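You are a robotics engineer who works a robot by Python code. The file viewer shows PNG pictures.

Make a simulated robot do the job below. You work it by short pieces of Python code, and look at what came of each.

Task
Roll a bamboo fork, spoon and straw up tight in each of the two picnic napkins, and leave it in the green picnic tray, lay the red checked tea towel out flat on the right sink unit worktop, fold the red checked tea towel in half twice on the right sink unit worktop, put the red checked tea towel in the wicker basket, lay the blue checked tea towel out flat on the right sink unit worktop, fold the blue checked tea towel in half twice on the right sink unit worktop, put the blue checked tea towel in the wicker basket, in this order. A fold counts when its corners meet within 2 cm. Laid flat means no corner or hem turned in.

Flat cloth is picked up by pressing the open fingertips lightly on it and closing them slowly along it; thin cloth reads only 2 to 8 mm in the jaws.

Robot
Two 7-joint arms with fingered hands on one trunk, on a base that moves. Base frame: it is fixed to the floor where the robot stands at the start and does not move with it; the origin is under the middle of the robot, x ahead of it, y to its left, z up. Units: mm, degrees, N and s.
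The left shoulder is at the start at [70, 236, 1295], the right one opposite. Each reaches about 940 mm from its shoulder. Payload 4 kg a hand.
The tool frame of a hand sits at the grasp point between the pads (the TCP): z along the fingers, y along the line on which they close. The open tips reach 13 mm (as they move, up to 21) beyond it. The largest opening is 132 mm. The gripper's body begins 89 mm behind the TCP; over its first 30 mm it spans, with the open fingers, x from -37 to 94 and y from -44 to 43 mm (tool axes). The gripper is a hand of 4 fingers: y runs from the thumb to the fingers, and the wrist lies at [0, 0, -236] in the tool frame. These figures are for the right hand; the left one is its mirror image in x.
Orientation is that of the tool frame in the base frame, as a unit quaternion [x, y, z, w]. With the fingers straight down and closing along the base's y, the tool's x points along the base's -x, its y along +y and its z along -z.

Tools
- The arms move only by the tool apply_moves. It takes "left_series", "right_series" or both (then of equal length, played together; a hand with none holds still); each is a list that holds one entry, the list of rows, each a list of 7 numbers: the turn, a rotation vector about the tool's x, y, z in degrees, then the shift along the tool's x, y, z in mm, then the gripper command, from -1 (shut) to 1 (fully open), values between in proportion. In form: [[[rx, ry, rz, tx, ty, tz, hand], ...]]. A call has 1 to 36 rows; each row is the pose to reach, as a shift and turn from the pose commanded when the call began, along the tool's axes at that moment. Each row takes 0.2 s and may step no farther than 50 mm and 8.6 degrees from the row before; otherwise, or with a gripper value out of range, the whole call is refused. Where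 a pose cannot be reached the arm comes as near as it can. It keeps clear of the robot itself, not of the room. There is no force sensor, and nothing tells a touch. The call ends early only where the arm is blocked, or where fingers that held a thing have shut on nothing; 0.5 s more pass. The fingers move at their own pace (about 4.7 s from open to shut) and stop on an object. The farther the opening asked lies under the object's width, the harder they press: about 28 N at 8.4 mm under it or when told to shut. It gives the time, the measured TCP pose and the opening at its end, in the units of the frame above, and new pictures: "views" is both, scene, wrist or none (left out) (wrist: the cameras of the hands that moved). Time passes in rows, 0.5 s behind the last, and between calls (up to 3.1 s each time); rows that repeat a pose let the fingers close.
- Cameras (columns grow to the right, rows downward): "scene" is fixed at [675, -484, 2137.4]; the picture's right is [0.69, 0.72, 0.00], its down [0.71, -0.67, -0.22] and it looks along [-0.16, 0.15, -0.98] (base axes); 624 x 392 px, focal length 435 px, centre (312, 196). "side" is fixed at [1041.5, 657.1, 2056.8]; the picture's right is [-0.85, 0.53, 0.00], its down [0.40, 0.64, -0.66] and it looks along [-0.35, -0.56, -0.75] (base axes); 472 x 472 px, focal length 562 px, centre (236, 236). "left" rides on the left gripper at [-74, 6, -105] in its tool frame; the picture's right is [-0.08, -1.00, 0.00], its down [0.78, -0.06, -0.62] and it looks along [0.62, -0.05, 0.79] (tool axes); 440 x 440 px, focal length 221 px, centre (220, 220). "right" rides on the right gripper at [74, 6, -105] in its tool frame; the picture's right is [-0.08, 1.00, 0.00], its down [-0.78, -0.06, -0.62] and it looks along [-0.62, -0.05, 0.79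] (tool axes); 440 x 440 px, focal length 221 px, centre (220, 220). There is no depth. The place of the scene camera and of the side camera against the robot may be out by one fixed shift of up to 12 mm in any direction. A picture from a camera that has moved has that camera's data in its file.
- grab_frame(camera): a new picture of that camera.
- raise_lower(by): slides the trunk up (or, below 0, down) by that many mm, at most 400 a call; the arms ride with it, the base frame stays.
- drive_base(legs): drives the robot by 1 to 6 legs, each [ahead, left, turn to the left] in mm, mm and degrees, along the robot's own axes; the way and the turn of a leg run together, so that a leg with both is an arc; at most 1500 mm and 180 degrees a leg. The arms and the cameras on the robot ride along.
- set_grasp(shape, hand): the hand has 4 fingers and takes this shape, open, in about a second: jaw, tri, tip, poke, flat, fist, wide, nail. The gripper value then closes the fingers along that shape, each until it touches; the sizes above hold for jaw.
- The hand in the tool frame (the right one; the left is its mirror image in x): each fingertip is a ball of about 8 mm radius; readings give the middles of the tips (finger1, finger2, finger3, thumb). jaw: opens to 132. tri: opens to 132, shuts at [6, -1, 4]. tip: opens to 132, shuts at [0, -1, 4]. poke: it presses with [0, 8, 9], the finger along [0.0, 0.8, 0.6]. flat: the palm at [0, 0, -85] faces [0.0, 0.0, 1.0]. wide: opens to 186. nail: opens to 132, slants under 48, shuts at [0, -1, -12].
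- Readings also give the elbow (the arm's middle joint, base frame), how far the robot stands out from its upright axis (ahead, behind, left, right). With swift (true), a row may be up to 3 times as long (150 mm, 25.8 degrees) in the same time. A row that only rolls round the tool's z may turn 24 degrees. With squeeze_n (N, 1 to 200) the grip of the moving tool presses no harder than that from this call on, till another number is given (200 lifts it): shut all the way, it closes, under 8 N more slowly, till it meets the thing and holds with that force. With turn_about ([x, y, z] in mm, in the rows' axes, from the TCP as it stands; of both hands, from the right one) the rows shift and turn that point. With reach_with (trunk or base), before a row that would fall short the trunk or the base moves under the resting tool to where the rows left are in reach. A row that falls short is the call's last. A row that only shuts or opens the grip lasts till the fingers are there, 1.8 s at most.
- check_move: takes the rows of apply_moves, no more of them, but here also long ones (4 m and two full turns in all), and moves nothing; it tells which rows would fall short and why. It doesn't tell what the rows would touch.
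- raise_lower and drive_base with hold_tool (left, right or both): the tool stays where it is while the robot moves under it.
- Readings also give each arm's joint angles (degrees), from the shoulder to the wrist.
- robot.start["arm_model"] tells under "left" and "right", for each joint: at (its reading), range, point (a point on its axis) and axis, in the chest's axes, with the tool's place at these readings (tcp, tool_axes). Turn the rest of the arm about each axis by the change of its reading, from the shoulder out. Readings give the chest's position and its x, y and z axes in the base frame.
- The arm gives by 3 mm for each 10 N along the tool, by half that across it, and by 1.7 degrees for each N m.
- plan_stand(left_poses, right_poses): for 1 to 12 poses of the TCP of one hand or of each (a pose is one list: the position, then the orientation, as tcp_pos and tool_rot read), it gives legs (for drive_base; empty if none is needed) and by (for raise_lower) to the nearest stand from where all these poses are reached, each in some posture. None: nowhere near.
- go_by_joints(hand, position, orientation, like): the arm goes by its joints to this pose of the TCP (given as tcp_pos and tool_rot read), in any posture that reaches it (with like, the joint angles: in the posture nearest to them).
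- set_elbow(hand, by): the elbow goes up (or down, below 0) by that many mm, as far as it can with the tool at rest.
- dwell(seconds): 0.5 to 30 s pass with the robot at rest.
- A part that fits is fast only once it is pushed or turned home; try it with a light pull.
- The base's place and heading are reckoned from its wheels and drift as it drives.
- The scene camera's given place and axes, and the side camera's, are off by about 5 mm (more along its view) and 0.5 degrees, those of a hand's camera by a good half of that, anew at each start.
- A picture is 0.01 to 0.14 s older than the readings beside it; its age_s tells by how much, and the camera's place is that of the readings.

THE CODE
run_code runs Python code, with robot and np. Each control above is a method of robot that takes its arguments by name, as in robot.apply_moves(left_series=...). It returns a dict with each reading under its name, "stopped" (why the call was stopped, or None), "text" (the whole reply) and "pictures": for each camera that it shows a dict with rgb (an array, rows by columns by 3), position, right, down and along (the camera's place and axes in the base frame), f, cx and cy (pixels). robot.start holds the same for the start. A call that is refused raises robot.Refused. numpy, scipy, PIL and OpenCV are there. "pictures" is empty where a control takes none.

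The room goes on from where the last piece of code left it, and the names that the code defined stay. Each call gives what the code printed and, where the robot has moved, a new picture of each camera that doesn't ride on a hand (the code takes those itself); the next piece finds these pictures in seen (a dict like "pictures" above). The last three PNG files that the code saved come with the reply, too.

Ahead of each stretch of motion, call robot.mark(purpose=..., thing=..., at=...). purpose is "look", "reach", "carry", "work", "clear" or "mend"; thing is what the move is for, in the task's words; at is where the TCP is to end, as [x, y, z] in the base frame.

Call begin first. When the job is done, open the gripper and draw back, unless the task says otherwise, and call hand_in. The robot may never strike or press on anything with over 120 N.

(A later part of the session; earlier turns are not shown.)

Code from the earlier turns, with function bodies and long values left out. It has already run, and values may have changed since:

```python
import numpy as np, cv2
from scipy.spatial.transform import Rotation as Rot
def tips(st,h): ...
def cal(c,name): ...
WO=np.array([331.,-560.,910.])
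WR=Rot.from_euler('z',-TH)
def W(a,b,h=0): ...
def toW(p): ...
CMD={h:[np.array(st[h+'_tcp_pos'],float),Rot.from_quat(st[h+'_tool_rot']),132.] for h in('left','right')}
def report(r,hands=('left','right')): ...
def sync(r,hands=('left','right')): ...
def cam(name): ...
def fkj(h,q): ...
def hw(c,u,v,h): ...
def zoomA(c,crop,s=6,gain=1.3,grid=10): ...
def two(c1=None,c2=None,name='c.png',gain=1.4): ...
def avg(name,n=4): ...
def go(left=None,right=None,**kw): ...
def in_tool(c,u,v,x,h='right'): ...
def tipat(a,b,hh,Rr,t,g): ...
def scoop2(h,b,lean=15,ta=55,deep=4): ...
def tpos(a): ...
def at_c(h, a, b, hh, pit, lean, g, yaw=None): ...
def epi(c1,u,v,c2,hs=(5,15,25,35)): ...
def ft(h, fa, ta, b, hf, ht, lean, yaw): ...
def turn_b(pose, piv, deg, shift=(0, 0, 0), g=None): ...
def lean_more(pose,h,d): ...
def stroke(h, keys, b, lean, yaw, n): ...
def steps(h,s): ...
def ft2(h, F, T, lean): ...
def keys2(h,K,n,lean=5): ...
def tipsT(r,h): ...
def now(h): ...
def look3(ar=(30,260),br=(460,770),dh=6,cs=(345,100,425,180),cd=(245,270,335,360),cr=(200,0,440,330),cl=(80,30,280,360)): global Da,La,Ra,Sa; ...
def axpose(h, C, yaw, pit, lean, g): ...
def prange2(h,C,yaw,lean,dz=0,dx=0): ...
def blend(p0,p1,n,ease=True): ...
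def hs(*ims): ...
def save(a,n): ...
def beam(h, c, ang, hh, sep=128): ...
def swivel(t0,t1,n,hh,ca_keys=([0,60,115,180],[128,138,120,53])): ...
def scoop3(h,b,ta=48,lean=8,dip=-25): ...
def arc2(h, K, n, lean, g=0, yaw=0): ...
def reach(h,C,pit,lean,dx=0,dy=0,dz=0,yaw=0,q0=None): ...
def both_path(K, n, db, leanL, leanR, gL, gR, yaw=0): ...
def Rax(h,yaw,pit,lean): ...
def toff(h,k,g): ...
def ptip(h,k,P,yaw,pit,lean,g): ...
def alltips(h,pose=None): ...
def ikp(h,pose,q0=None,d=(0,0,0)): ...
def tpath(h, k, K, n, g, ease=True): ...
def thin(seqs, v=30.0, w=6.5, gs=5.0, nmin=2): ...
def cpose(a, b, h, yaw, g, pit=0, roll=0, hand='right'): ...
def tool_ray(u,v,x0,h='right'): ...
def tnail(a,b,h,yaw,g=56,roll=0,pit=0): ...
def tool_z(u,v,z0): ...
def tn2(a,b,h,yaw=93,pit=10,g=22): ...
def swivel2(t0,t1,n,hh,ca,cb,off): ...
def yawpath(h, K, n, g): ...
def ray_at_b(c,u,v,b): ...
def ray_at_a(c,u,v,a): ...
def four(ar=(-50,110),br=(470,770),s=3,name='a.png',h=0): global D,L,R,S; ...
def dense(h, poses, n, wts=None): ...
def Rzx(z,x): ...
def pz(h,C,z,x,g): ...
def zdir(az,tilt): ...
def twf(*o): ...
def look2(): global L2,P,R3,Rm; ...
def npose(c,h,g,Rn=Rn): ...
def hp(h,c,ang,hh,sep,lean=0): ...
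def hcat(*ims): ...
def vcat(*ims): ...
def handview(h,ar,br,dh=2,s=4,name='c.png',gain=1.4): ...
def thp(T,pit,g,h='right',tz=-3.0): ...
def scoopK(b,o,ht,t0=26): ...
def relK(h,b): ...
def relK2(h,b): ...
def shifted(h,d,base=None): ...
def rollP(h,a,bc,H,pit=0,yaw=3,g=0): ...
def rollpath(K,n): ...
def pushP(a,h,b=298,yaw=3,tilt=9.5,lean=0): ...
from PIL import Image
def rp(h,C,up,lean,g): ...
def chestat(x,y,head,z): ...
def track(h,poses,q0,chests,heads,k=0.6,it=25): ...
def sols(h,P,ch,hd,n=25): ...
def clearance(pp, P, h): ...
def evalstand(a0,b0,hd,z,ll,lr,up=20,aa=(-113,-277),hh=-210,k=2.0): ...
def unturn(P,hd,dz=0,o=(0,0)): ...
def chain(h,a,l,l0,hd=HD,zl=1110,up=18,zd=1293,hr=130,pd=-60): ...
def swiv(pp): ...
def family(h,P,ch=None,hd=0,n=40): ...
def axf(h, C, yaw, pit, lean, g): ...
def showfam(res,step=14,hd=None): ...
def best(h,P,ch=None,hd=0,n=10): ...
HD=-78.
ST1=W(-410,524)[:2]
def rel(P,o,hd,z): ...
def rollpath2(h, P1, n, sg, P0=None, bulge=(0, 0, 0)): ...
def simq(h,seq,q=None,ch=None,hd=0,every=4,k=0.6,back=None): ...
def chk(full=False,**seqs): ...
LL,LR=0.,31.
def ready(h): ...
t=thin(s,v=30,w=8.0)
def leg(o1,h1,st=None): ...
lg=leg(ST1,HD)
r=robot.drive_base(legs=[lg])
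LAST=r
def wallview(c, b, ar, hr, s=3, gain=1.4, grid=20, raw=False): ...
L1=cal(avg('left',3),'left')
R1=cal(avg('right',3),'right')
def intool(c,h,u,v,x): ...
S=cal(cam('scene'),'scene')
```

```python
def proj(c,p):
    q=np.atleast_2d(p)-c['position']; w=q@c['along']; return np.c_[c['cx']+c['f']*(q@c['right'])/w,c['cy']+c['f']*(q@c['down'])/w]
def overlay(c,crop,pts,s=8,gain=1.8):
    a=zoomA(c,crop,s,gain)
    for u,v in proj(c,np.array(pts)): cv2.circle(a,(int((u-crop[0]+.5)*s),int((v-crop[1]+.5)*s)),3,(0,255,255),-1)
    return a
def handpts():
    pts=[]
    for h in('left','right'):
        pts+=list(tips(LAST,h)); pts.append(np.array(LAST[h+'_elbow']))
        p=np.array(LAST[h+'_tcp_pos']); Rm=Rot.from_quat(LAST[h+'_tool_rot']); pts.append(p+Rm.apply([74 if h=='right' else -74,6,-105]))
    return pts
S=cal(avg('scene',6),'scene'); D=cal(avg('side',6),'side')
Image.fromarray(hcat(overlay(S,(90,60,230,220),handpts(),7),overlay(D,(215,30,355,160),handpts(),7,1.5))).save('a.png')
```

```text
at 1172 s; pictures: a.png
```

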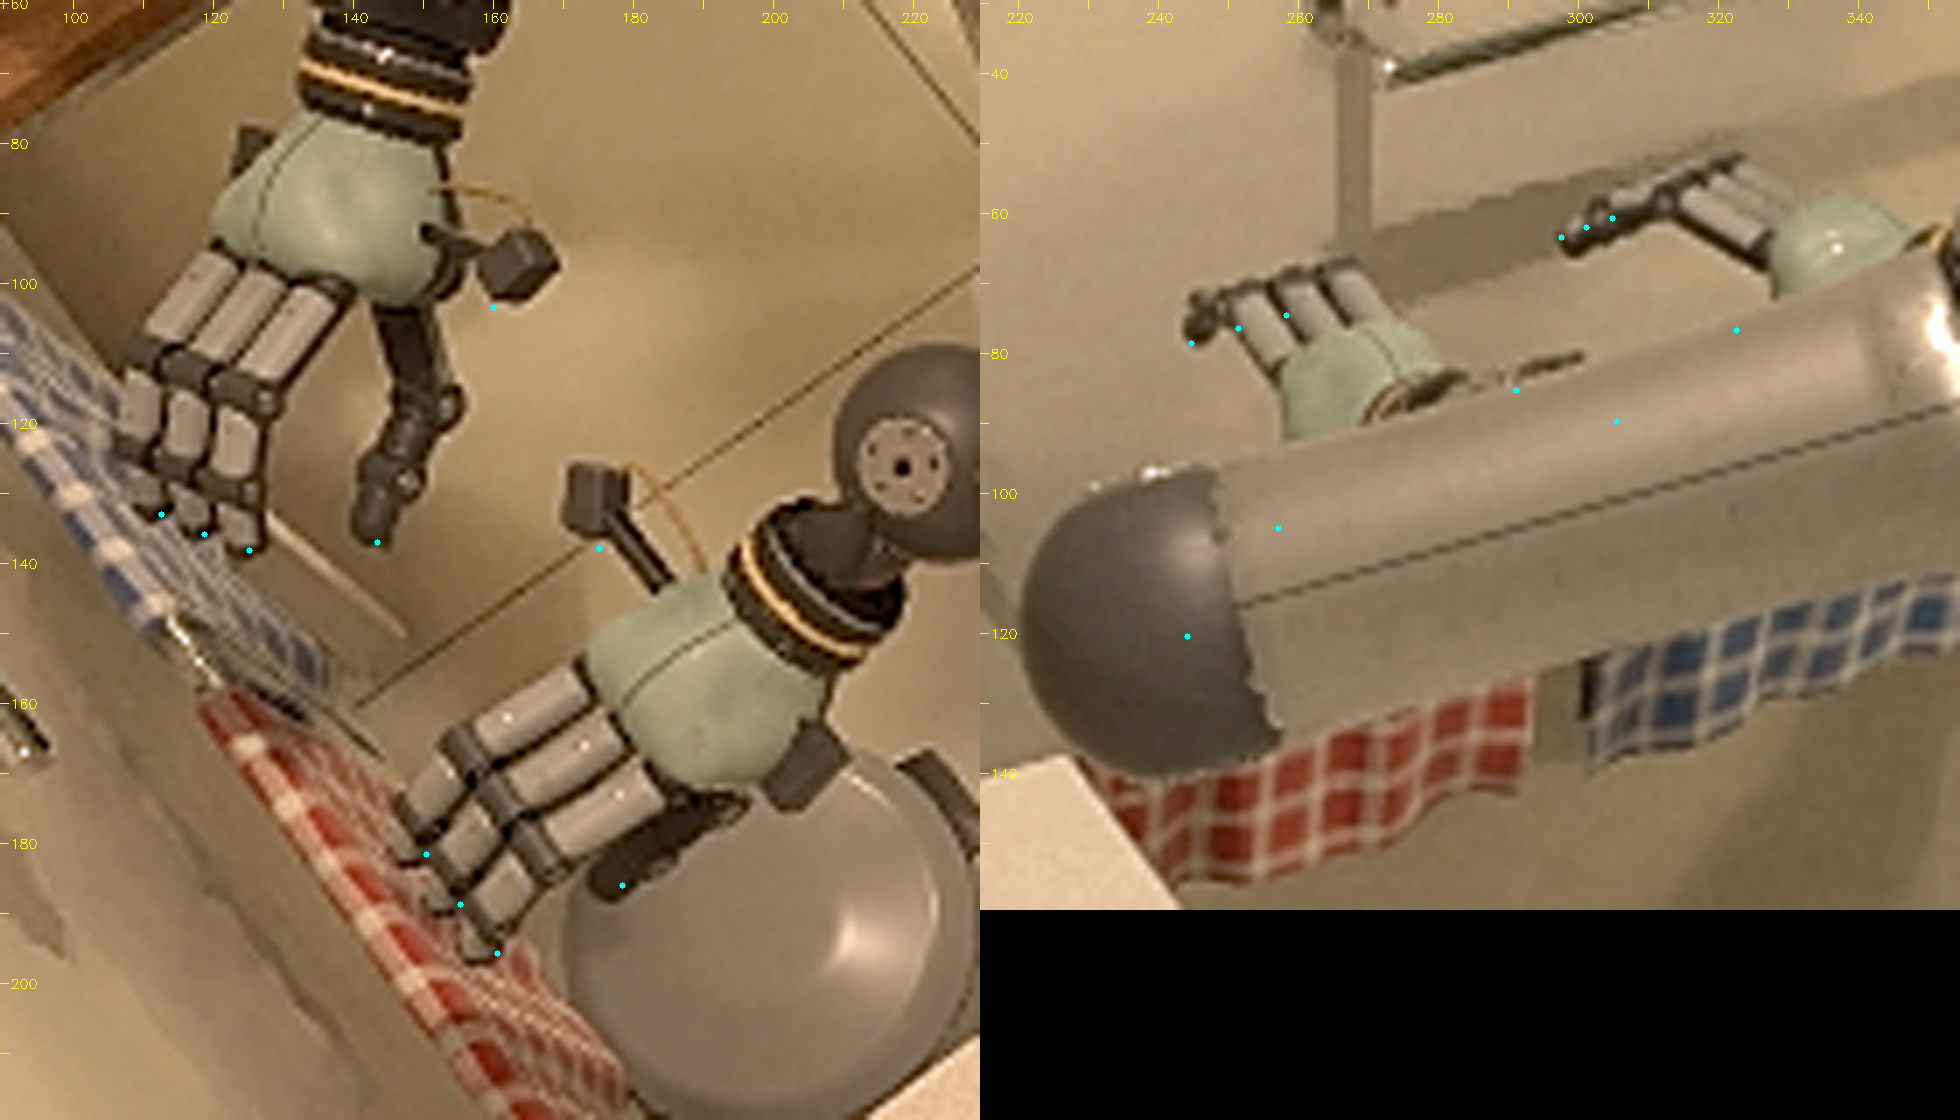

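```python
def thp(h,T,pit,lean,g,yaw=-90):
    # thumb-under pose by the thumb's tip (a,b,h as this hand reckons them)
    Rr=axf(h,(0,0,0),yaw,pit,lean,g)[1]; return (W(*T)-Rr.apply([0,-g/2-10,4]),Rr,float(g))
AL,AR=-98.,-272.
s={h:dense(h,[thp(h,(a,-72,hh),-58,l,70)],60) for h,a,l,hh in(('left',AL,LL,36),('right',AR,LR,41))}
r=go(**thin(s,v=18))
L2=cal(avg('left',3),'left'); R2=cal(avg('right',3),'right')
print(toW(L2['position']).round(1),toW(R2['position']).round(1))
Image.fromarray(vcat(hcat(wallview(L1,-108,(-230,-20),(-60,40),4),wallview(R1,-108,(-370,-110),(-60,40),4)),hcat(wallview(L2,-108,(-230,-20),(-60,40),4),wallview(R2,-108,(-370,-110),(-60,40),4)))).save('a.png')
two(R2,L2)
```

```text
left W [-98.3 -92.6  75.9] err [-0.3 -0.2 -0.4] rot err [-0.1 -0.1  0.1] gap 71.3 jaw
   tips [[-22.9, 43.4, 5.5], [0.4, 43.7, 5.7], [23.6, 42.9, 5.6], [-0.2, -45.9, 4.4]] tip h [109.8 110.  109.4  34.6]
   q [65.3, 41.7, -104.0, 97.7, 5.1, -40.6, 86.9] elbow [475.9, -219.9, 1278.0]
right W [-274.9  -94.3   80.8] err [-0.9 -1.4 -0.2] rot err [-0.1 -0.1 -0.2] gap 70.0 jaw
   tips [[22.6, 43.4, 4.7], [0.0, 42.8, 5.2], [-23.3, 41.4, 4.6], [-0.3, -45.2, 4.5]] tip h [121.7 114.8 107.6  40.3]
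   q [62.9, 37.4, -111.3, 104.0, 25.7, -49.8, 92.6] elbow [-371.1, -401.9, 1258.0]
t 1174.2 chest [-22.4, -1.4, 1401.5] stopped None
[-172.5   -0.5  138.5] [-265.2   11.9  157.4]
at 1174 s; pictures: scene, side, a.png, c.png
```

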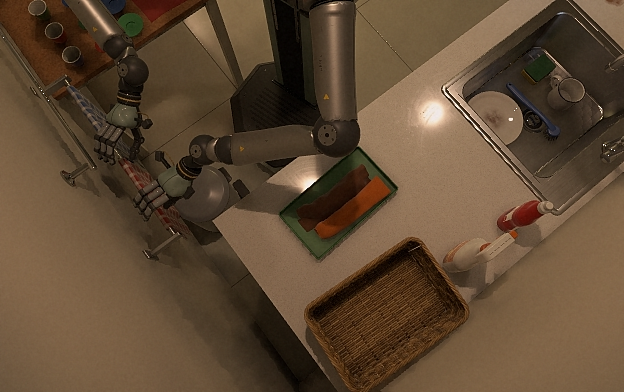

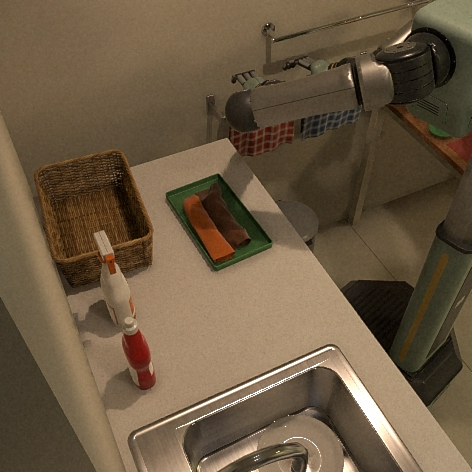

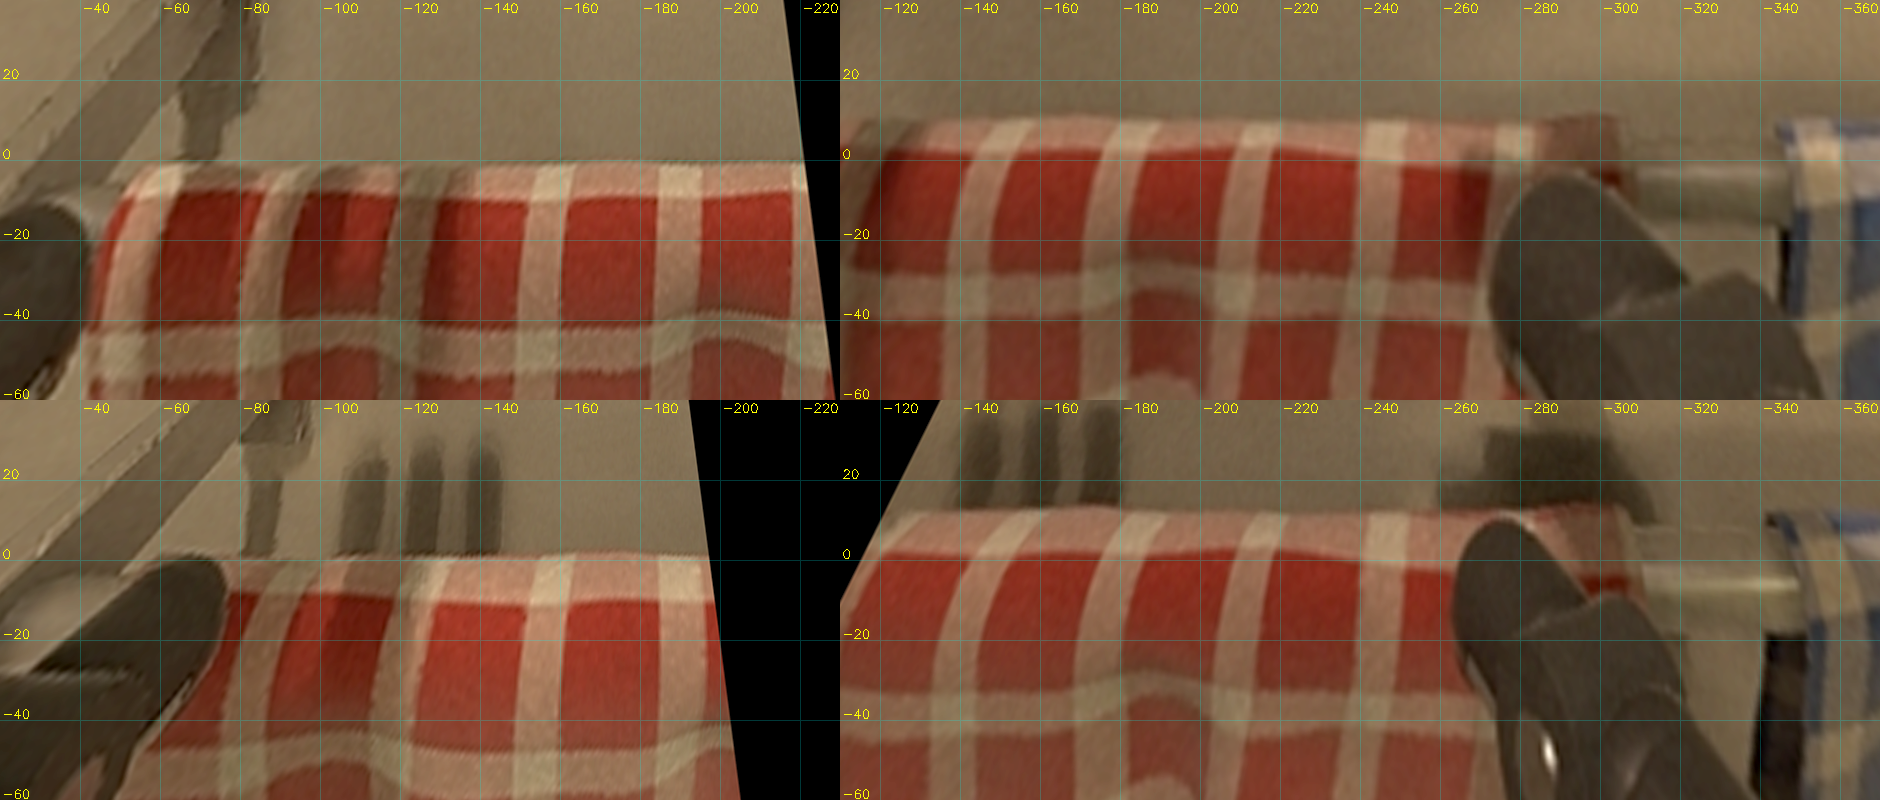

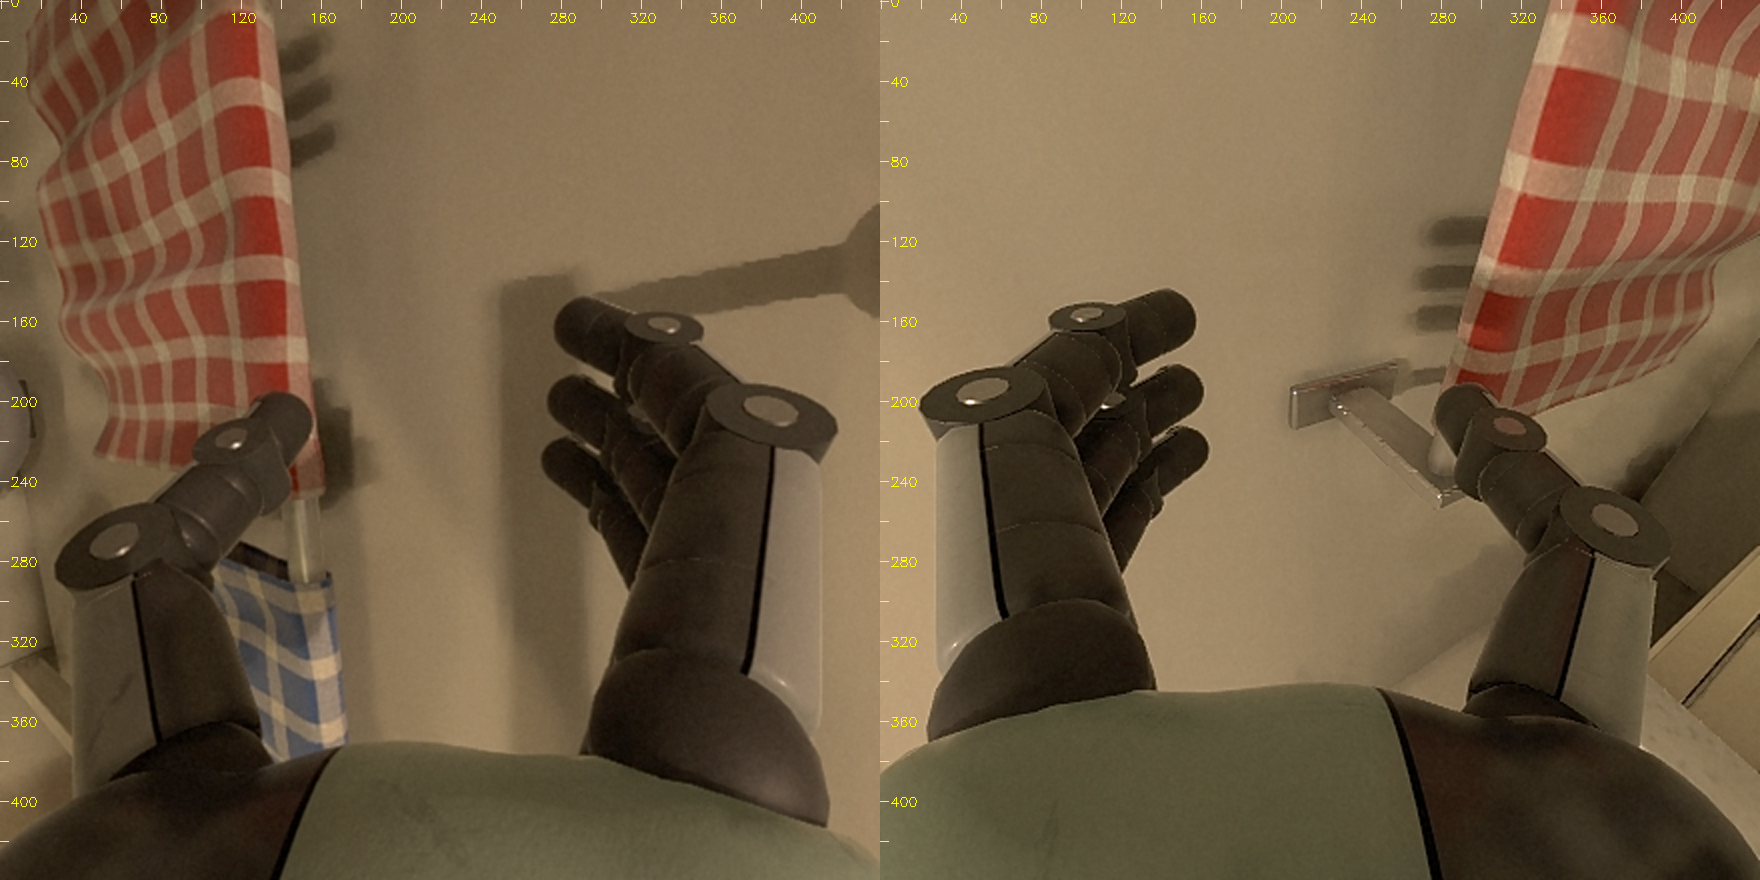

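```python
from scipy.optimize import minimize
def samp(c,Pw,blur=0.7):
    im=cv2.GaussianBlur(c['rgb'].astype(np.float32),(0,0),blur); uv=proj(c,Pw.reshape(-1,3)@WR.as_matrix().T+WO).astype(np.float32)
    o=cv2.remap(im,uv[:,0].reshape(Pw.shape[:-1]),uv[:,1].reshape(Pw.shape[:-1]),cv2.INTER_LINEAR); return o
def silh(c,aa,b=-108,hr=(-15,25),red=True):
    # height on the plane b at which the towel's upper outline is seen
    hs_=np.arange(hr[1],hr[0],-0.25); Hh,A=np.meshgrid(hs_,aa,indexing='ij'); o=samp(c,np.stack([A,np.full_like(A,b),Hh],-1))
    f=((o[...,0]-o[...,1]) if red else (o[...,2]-o[...,1]))/(o.sum(-1)+1); f=f.mean(1); g=np.gradient(f); k=np.where(g>0.45*g[:int(len(g)*0.62)].max())[0][0]
    while g[k+1]>g[k]: k+=1
    return hs_[k]
def fitrail(cs,aa,asil,Rc0=10.5,red=True,b=-108):
    sil=[silh(c,asil,b,red=red) for c in cs]; out=[]
    for Rc in(9,10.5,12):
        bestv=None
        for b0 in np.arange(b-14,b+14,0.5):
            hh=[]
            for c,s_ in zip(cs,sil):
                o=toW(c['position']); sl=(o[2]-s_)/(o[1]-b); hh.append(s_+sl*(b0-b)-Rc*np.hypot(1,sl))
            h0=hh[-1]; T,A=np.meshgrid(np.radians(np.arange(-10,85,3.)),aa,indexing='ij'); Pw=np.stack([A,b0+Rc*np.sin(T),h0+Rc*np.cos(T)],-1)
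            v=[samp(c,Pw)[...,1] for c in cs]; v=[x-x.mean(1,keepdims=True) for x in v]; n=(v[0]*v[1]).sum()/np.sqrt((v[0]**2).sum()*(v[1]**2).sum())
            if bestv is None or n>bestv[0]: bestv=(round(float(n),3),Rc,b0,np.round(hh,1))
        out.append(bestv)
    return sil,out
print(fitrail([L1,L2],np.arange(-190,-85,1.),np.arange(-185,-145,1.)))
print(fitrail([R1,R2],np.arange(-255,-130,1.),np.arange(-245,-195,1.)))
print('L-R',fitrail([R2,L2],np.arange(-190,-130,1.),np.arange(-185,-145,1.)))
print('bracket',twf((L1,223,182),(L2,205,203)),twf((L1,241,178),(L2,229,203)))
```

```text
([np.float64(1.0), np.float64(3.0)], [(0.812, 9, np.float64(-110.5), array([-14.3, -14.6])), (0.825, 10.5, np.float64(-110.5), array([-16.4, -17.1])), (0.836, 12, np.float64(-110.0), array([-18. , -18.8]))])
([np.float64(1.75), np.float64(1.5)], [(0.975, 9, np.float64(-107.0), array([-10., -12.])), (0.969, 10.5, np.float64(-107.5), array([-12.7, -15.1])), (0.959, 12, np.float64(-108.0), array([-15.3, -18.2]))])
L-R ([np.float64(1.25), np.float64(3.0)], [(0.78, 9, np.float64(-97.0), array([0.8, 2.4])), (0.736, 10.5, np.float64(-97.0), array([-1.7, -0. ])), (0.67, 12, np.float64(-97.5), array([-4.8, -3.1]))])
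bracket (array([ -22.6, -194.2,   24.6]), [0.0, 0.0]) (array([ -55.8, -141.3,   29.4]), [0.3, 0.3])
at 1174 s; pictures: none, as the robot has not moved
```

```python
RC={'left':[-110.,-17.],'right':[-110.,-6.5]}; AA={'left':AL,'right':AR}; LN={'left':LL,'right':LR}
def onrail(h,th,rad,pit=-58,g=70): 
    b0,h0=RC[h]; return thp(h,(AA[h],b0+rad*np.sin(np.radians(th)),h0+rad*np.cos(np.radians(th))),pit,LN[h],g)
def thumbinfo(r):
    for h in('left','right'):
        t=toW(tips(r,h))[3]; d=t[1:]-RC[h]; print(h,'thumb',t.round(1),'rad',np.hypot(*d).round(1),'th',np.degrees(np.arctan2(*d)).round(),'tool',r[h+'_fingertips'][3],'err',WR.inv().apply(np.array(r[h+'_tcp_pos'])-CMD[h][0]).round(1),'rot',np.degrees((CMD[h][1].inv()*Rot.from_quat(r[h+'_tool_rot'])).as_rotvec()).round(1))
robot.mark(purpose='work',thing='red checked tea towel',at=[float(x) for x in W(-185,-125,45).round()])
s={h:dense(h,[onrail(h,0,34),onrail(h,-10,23),onrail(h,-10,17)],60,wts=[3,1.2,1.5]) for h in RC}
t={h:[s[h][i] for i in(9,19,29,39,47,54,59)] for h in s}
r=go(**t,quiet=True); thumbinfo(r)
L3=cal(avg('left',3),'left'); R3=cal(avg('right',3),'right')
Image.fromarray(hcat(zoomA(R3,(40,130,220,310),5,1.4),zoomA(L3,(220,130,400,310),5,1.4))).save('c.png')
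```

```text
left thumb [ -98.5 -114.4    4.3] rad 21.8 th -12.0 tool [-0.1, -42.8, 2.8] err [-0.5 -1.1  2.2] rot [-0.3 -0.   0.1]
right thumb [-272.6 -114.    11.3] rad 18.3 th -13.0 tool [0.3, -44.5, 3.8] err [-0.7 -0.9  0.6] rot [-0.2 -0.1 -0.1]
at 1177 s; pictures: scene, side, c.png
```

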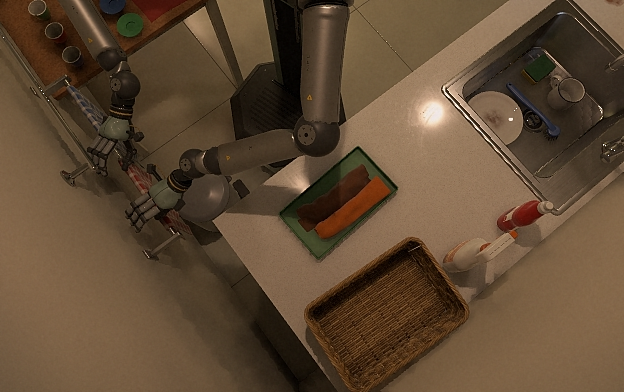

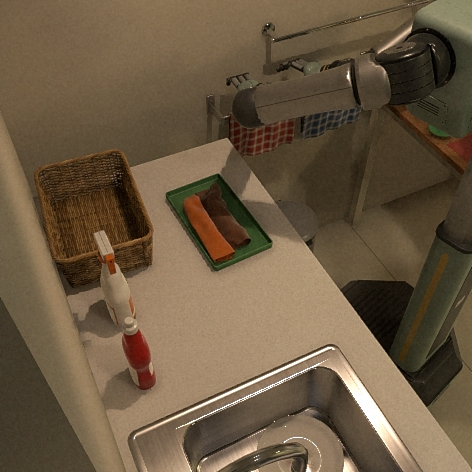

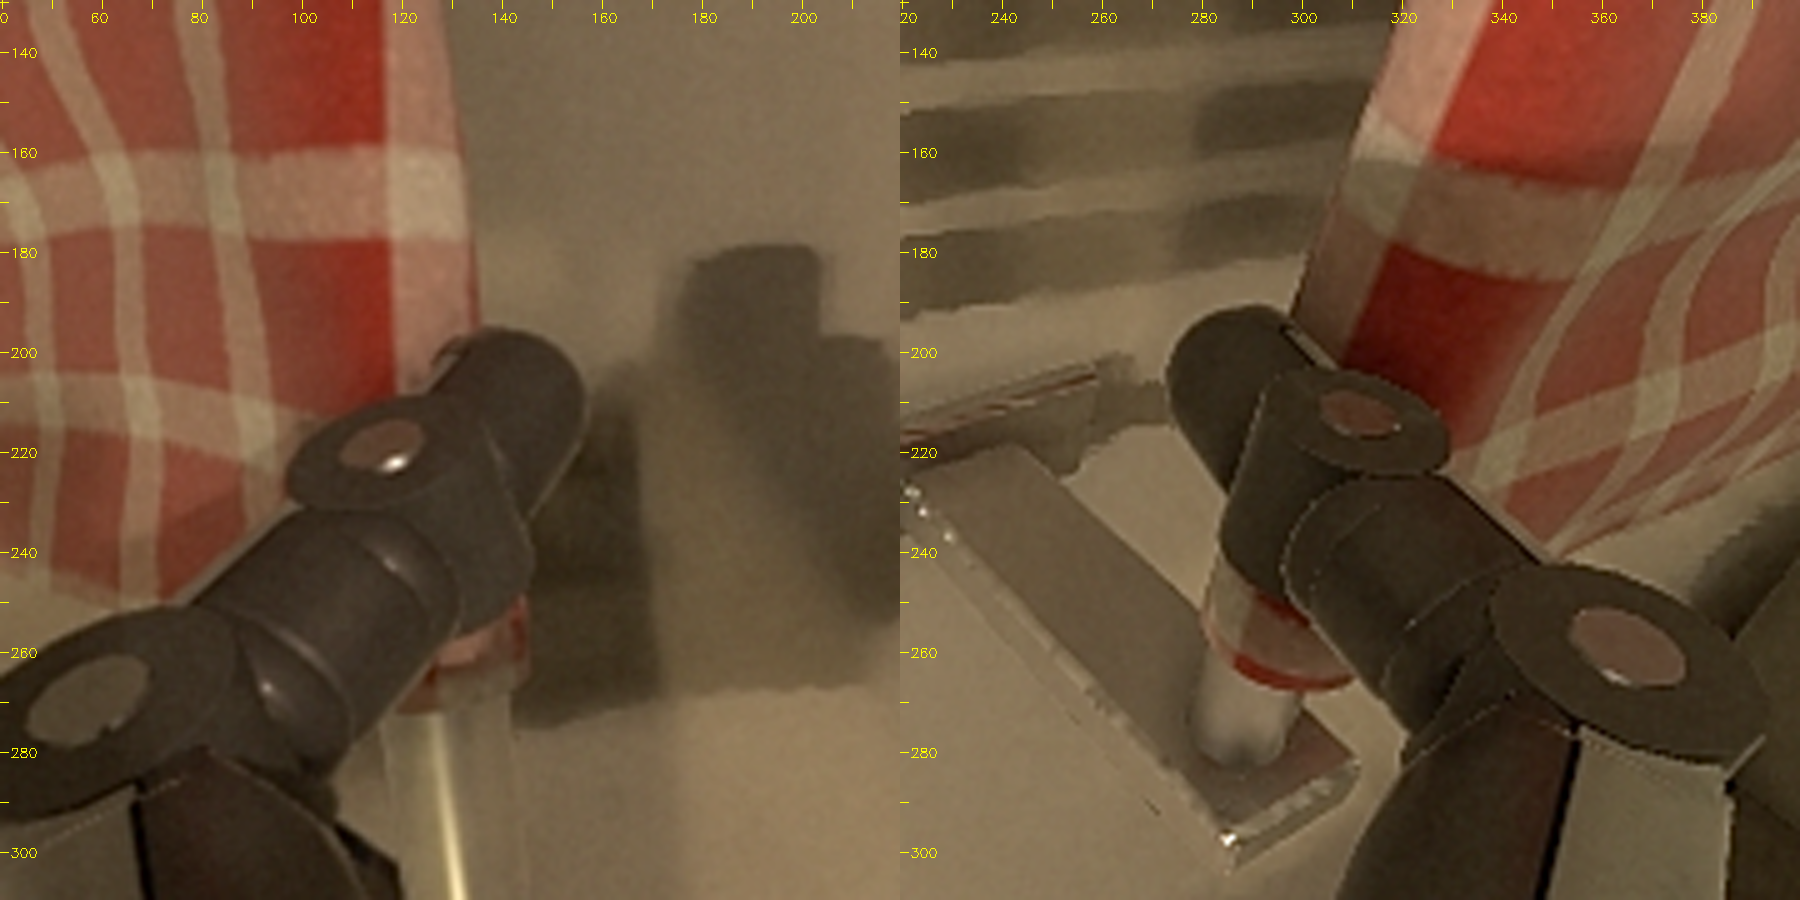

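```python
RC={'left':[-107.8,-13.7],'right':[-110.,-6.5]}
t={h:[onrail(h,th,15.5) for th in(2,16,31,46,61)] for h in RC}
r=go(**t,quiet=True); thumbinfo(r)
L4=cal(avg('left',2),'left'); R4=cal(avg('right',2),'right')
Image.fromarray(vcat(hcat(wallview(L3,-102,(-230,-20),(-90,30),4),wallview(R3,-102,(-370,-110),(-90,30),4)),hcat(wallview(L4,-102,(-230,-20),(-90,30),4),wallview(R4,-102,(-370,-110),(-90,30),4)))).save('a.png')
```

```text
left thumb [-98.8 -90.9 -10.9] rad 17.1 th 81.0 tool [-0.4, -50.5, 4.2] err [-0.5  0.7  0.1] rot [-0.1 -0.   0.1]
right thumb [-273.   -95.6    1.1] rad 16.3 th 62.0 tool [-0.2, -44.9, 3.0] err [-0.3  0.4 -0.3] rot [-0.2 -0.1 -0.1]
at 1179 s; pictures: scene, side, a.png
```

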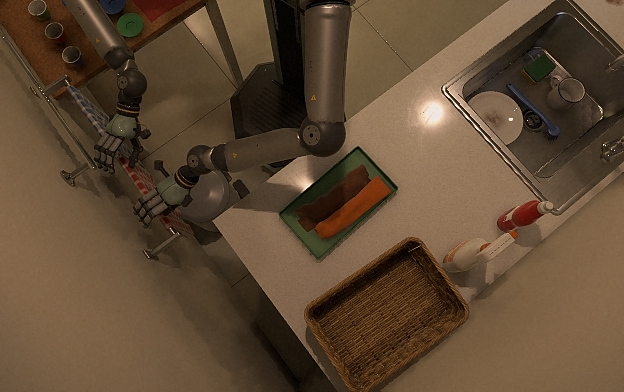

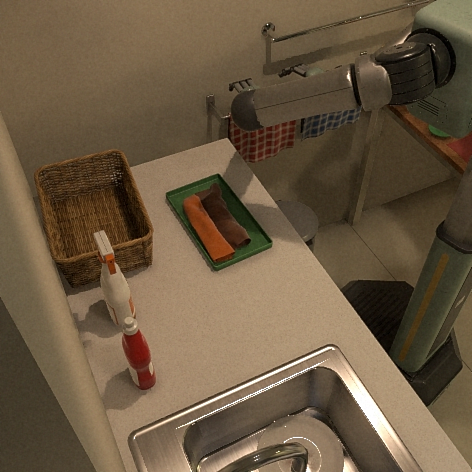

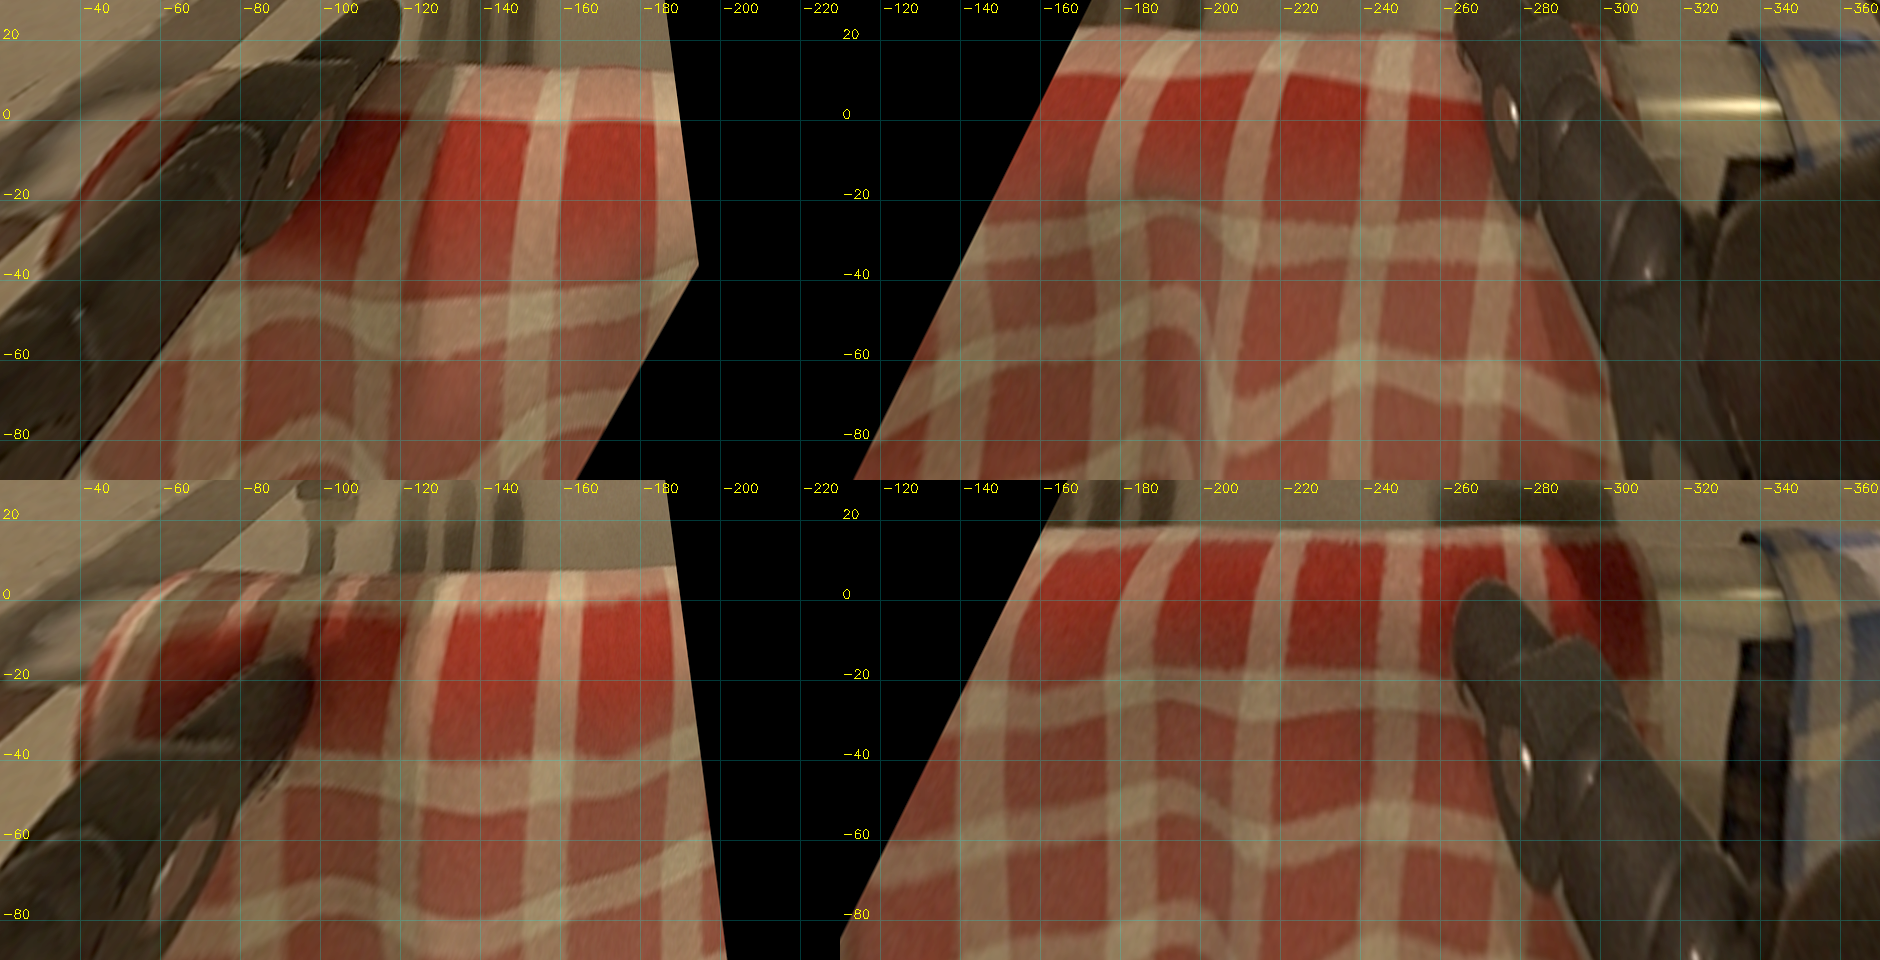

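```python
t={h:[onrail(h,th,rad) for th,rad in((75,16),(90,16),(105,16),(119,17),(122,24))]+[thp(h,(AA[h],-72,RC[h][1]-18),-61,LN[h],70),thp(h,(AA[h],-58,RC[h][1]-22),-66,LN[h],70)] for h in RC}
r=go(**t,quiet=True); thumbinfo(r)
L5=cal(avg('left',2),'left'); R5=cal(avg('right',2),'right')
S=cal(avg('scene',4),'scene'); D=cal(avg('side',4),'side')
Image.fromarray(hcat(wallview(L5,-102,(-360,-40),(-280,30),3),wallview(R5,-102,(-360,-40),(-280,30),3))).save('a.png')
Image.fromarray(hcat(zoomA(D,(215,80,345,190),7,1.5),zoomA(S,(105,135,225,260),7,1.8))).save('b.png')
```

```text
left thumb [-98.  -58.  -35.9] rad 54.5 th 114.0 tool [-0.2, -45.3, 4.0] err [0.1 0.1 0.2] rot [-0.2 -0.   0.1]
right thumb [-273.7  -58.4  -28.3] rad 56.0 th 113.0 tool [-0.2, -44.9, 3.0] err [-1.  -0.9 -0.1] rot [-0.2 -0.  -0.1]
at 1183 s; pictures: scene, side, a.png, b.png
```

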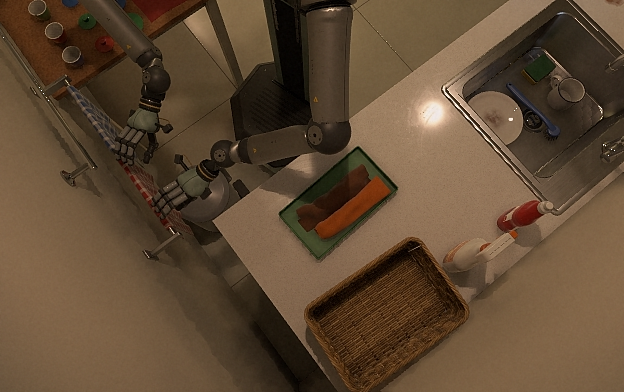

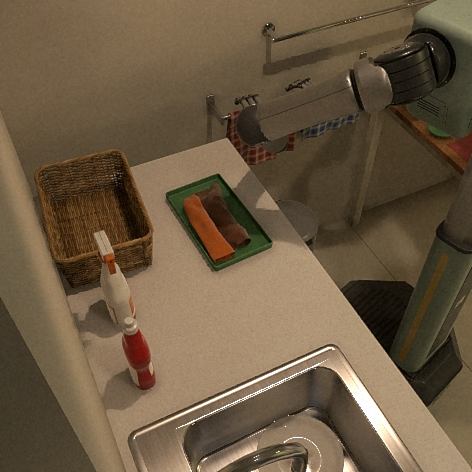

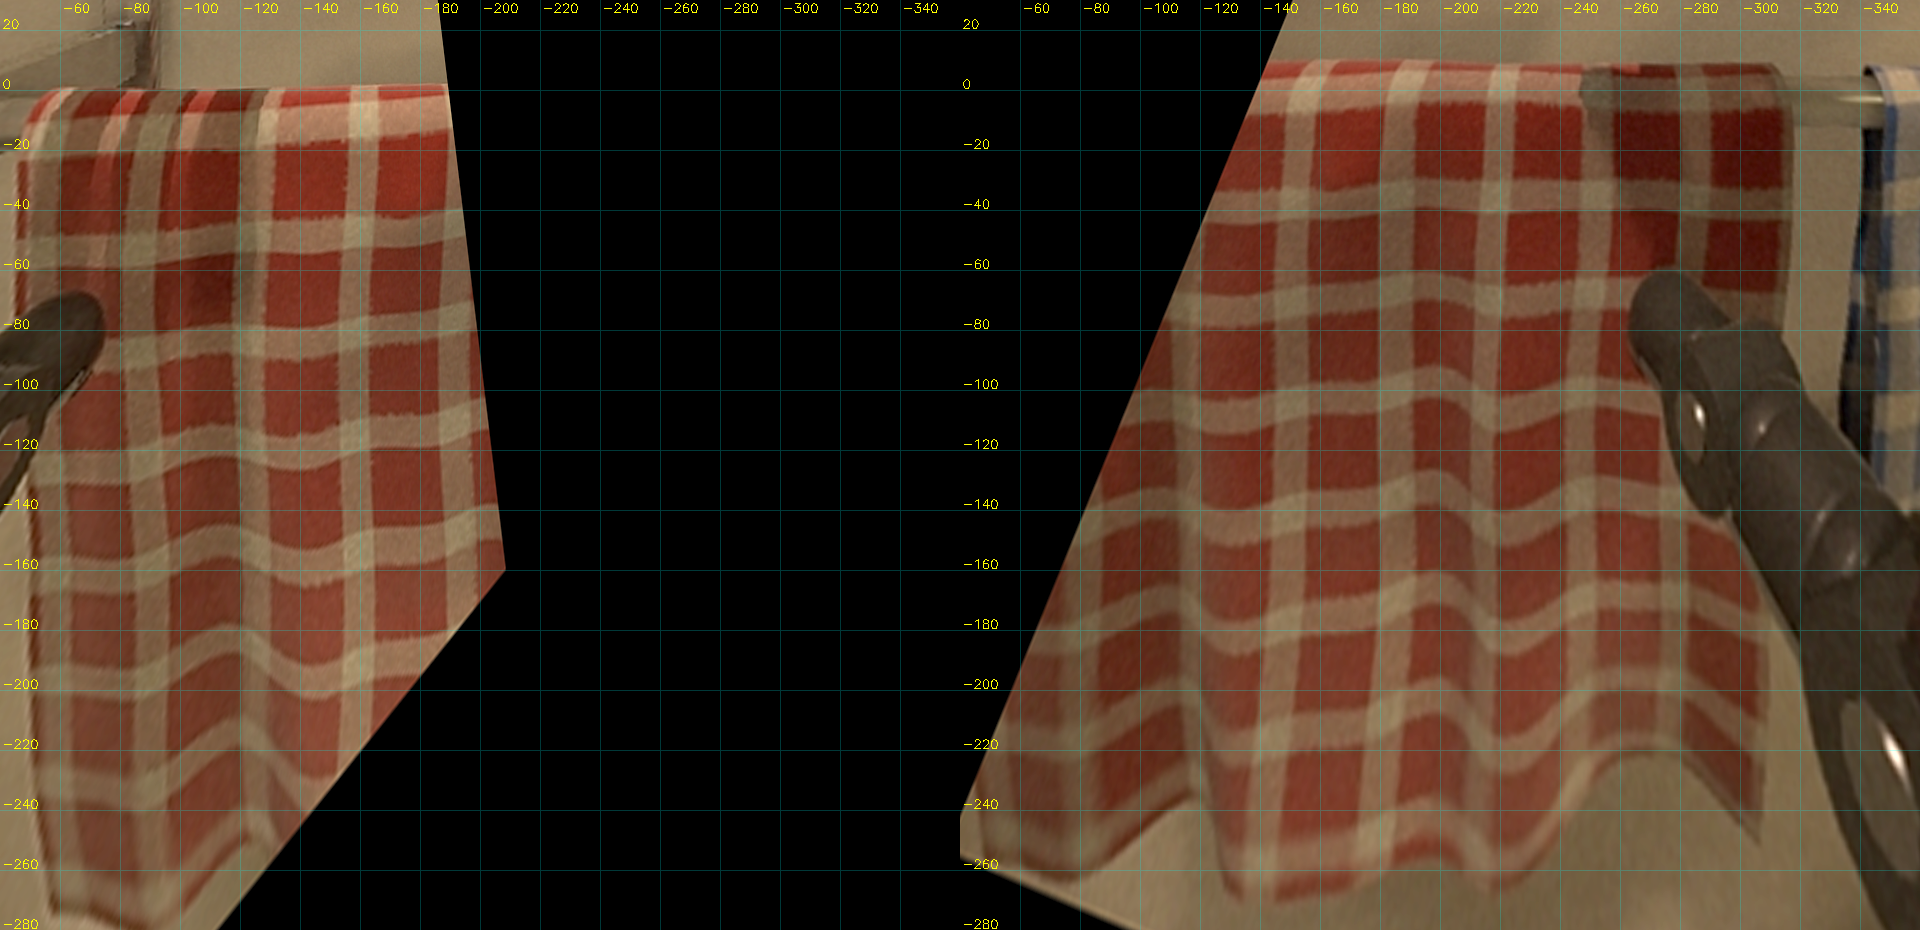

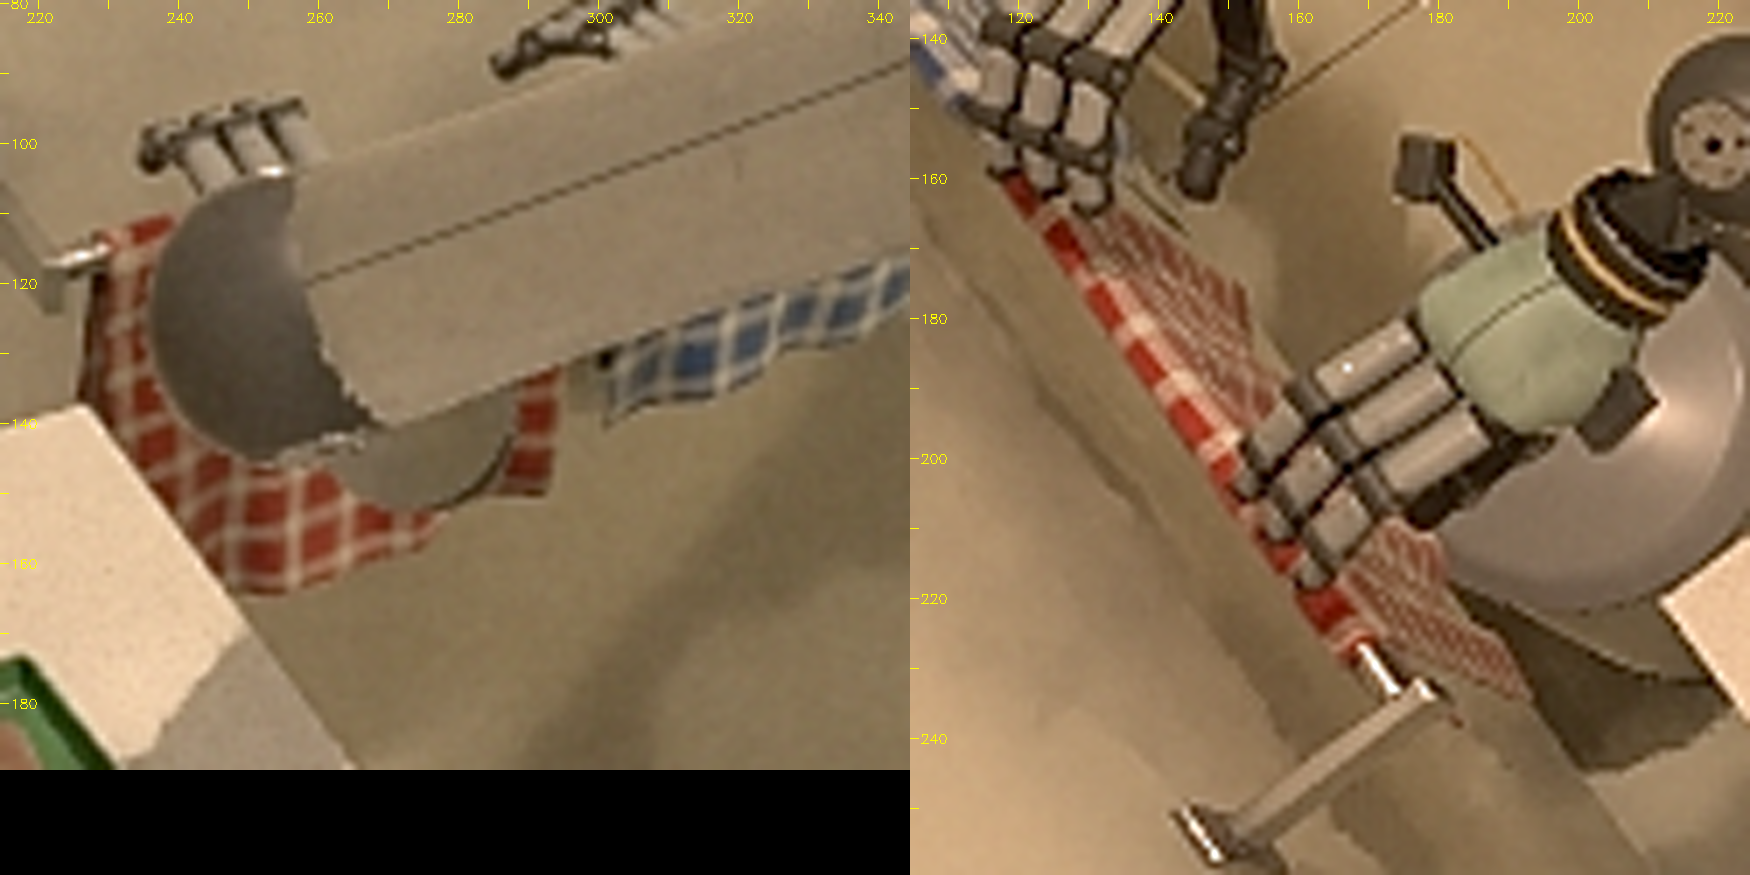

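```python
HDn=LAST['robot x, y, heading'][2]; chn=np.array(LAST['chest position'])
for h in('left','right'):
    print(h,LAST[h+'_elbow'],LAST[h+'_joint angles'])
    for s_,q,m,pp in family(h,CMD[h],chn,HDn,n=30):
        if -15<s_<50: print('   now sw',round(s_),q.round(),round(m),pp[3][2].round(),toW(pp[3]).round())
    for zl in(1130,1105):
      P=thp(h,(AA[h],-122,-252),-112,LN[h],70)
      for s_,q,m,pp in family(h,P,chn*[1,1,0]+[0,0,zl],HDn,n=24):
        if -15<s_<50: print('   pinch',zl,'sw',round(s_),q.round(),round(m),toW(pp[3]).round(),toW(pp[4]).round(),round(clearance(pp,P,h)))
```

```text
left [450.0, -216.1, 1228.9] [57.2, 36.5, -114.5, 87.0, 33.2, -34.4, 76.4]
   now sw 15 [  2.   9. -17.  88.  -5. -22.  10.] 32 1058.0 [-103.  500.  148.]
   now sw 19 [  3.  11. -20.  88.  -3. -21.  13.] 34 1060.0 [-91. 500. 150.]
   now sw 39 [  9.  23. -36.  88.   6. -22.  27.] 46 1081.0 [-27. 489. 171.]
   now sw 43 [ 11.  25. -40.  88.   8. -22.  30.] 48 1087.0 [-15. 485. 177.]
   now sw 43 [ 11.  25. -40.  88.   8. -22.  30.] 48 1087.0 [-14. 485. 177.]
   pinch 1130 sw 13 [ 14.   3. -21.  50.   7.  49.  11.] 26 [-122.  421. -109.] [-110.  187. -266.] 35
   pinch 1130 sw 13 [ 14.   3. -21.  50.   7.  49.  12.] 26 [-122.  421. -109.] [-110.  187. -266.] 35
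   pinch 1130 sw 46 [ 29.  -2. -59.  17.  65.  42.  68.] 15 [-143.  344.  -75.] [-146.  179. -304.] 35
   pinch 1130 sw 46 [ 29.  -2. -59.  17.  65.  41.  67.] 15 [-142.  345.  -76.] [-146.  180. -304.] 35
   pinch 1130 sw 46 [ 29.  -1. -60.  18.  65.  41.  67.] 16 [-140.  347.  -76.] [-145.  180. -304.] 35
   pinch 1130 sw 47 [ 28.  -1. -60.  19.  64.  41.  66.] 17 [-137.  349.  -77.] [-145.  181. -303.] 35
   pinch 1130 sw 47 [ 28.  -1. -60.  19.  64.  41.  66.] 17 [-137.  349.  -78.] [-145.  181. -303.] 35
   pinch 1105 sw 2 [ 11.  -0.  -9.  58. -11.  43.  -3.] 23 [-138.  437. -140.] [ -95.  191. -272.] 32
   pinch 1105 sw 11 [ 11.   3. -18.  58.   2.  44.   8.] 26 [-123.  439. -140.] [-105.  190. -272.] 35
   pinch 1105 sw 29 [ 16.   9. -38.  55.  30.  41.  30.] 32 [ -94.  426. -131.] [-124.  189. -281.] 17
   pinch 1105 sw 40 [ 20.  10. -50.  51.  45.  37.  43.] 33 [ -82.  410. -123.] [-130.  189. -292.] 5
right [-326.0, -387.2, 1203.9] [54.8, 28.1, -121.2, 90.4, 51.3, -45.1, 78.7]
   now sw 2 [ -6.   4. -23.  94.   7. -18.  15.] 27 1053.0 [-621.  388.  143.]
   now sw 9 [ -4.   8. -28.  94.  11. -19.  19.] 31 1054.0 [-640.  371.  144.]
   now sw 18 [ -1.  12. -34.  94.  15. -20.  24.] 35 1058.0 [-659.  349.  148.]
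   now sw 25 [  2.  16. -40.  94.  19. -21.  29.] 39 1063.0 [-673.  329.  153.]
   now sw 38 [  8.  22. -51.  93.  25. -23.  37.] 45 1077.0 [-693.  290.  167.]
   pinch 1130 sw -8 [  2.  -5. -10.  65.  -9.  40. -20.] 18 [-565.  357. -124.] [-441.  143. -259.] 229
   pinch 1130 sw 15 [  6.   5. -34.  63.  26.  38.   6.] 28 [-601.  321. -122.] [-423.  155. -263.] 229
   pinch 1130 sw 15 [  6.   5. -34.  63.  26.  38.   6.] 28 [-601.  321. -122.] [-423.  155. -263.] 229
   pinch 1130 sw 26 [ 11.   8. -47.  60.  41.  34.  18.] 31 [-608.  297. -116.] [-417.  160. -272.] 229
   pinch 1130 sw 27 [ 11.   8. -47.  60.  42.  34.  19.] 31 [-608.  295. -116.] [-417.  160. -273.] 229
   pinch 1130 sw 28 [ 11.   8. -49.  59.  43.  34.  20.] 31 [-608.  293. -115.] [-417.  160. -274.] 229
   pinch 1130 sw 29 [ 11.   8. -49.  59.  43.  33.  20.] 31 [-609.  292. -115.] [-417.  160. -274.] 229
   pinch 1130 sw 29 [ 12.   8. -49.  59.  44.  33.  20.] 31 [-609.  292. -115.] [-417.  160. -274.] 229
   pinch 1130 sw 30 [ 12.   8. -50.  59.  45.  33.  21.] 31 [-609.  290. -114.] [-416.  160. -275.] 229
   pinch 1130 sw 33 [ 13.   9. -53.  58.  48.  31.  24.] 32 [-609.  283. -112.] [-416.  161. -278.] 229
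   pinch 1130 sw 37 [ 15.  10. -57.  56.  52.  29.  28.] 32 [-608.  275. -110.] [-416.  161. -281.] 229
   pinch 1105 sw -13 [ -1.  -7.  -6.  71. -14.  35. -24.] 16 [-558.  373. -149.] [-444.  144. -266.] 229
   pinch 1105 sw -3 [  0.  -2. -16.  72.  -0.  36. -13.] 21 [-582.  362. -151.] [-438.  148. -264.] 229
   pinch 1105 sw 22 [  7.   9. -40.  69.  32.  32.  10.] 32 [-621.  313. -145.] [-424.  158. -272.] 229
   pinch 1105 sw 25 [  8.  10. -44.  68.  36.  31.  13.] 33 [-625.  304. -143.] [-423.  158. -275.] 229
   pinch 1105 sw 26 [  9.  10. -45.  68.  38.  30.  14.] 33 [-625.  302. -142.] [-422.  159. -275.] 229
   pinch 1105 sw 42 [ 16.  14. -61.  64.  53.  23.  27.] 31 [-630.  265. -131.] [-421.  160. -288.] 229
   pinch 1105 sw 45 [ 17.  14. -64.  63.  56.  22.  29.] 28 [-630.  259. -128.] [-422.  160. -290.] 229
at 1183 s; pictures: none, as the robot has not moved
```

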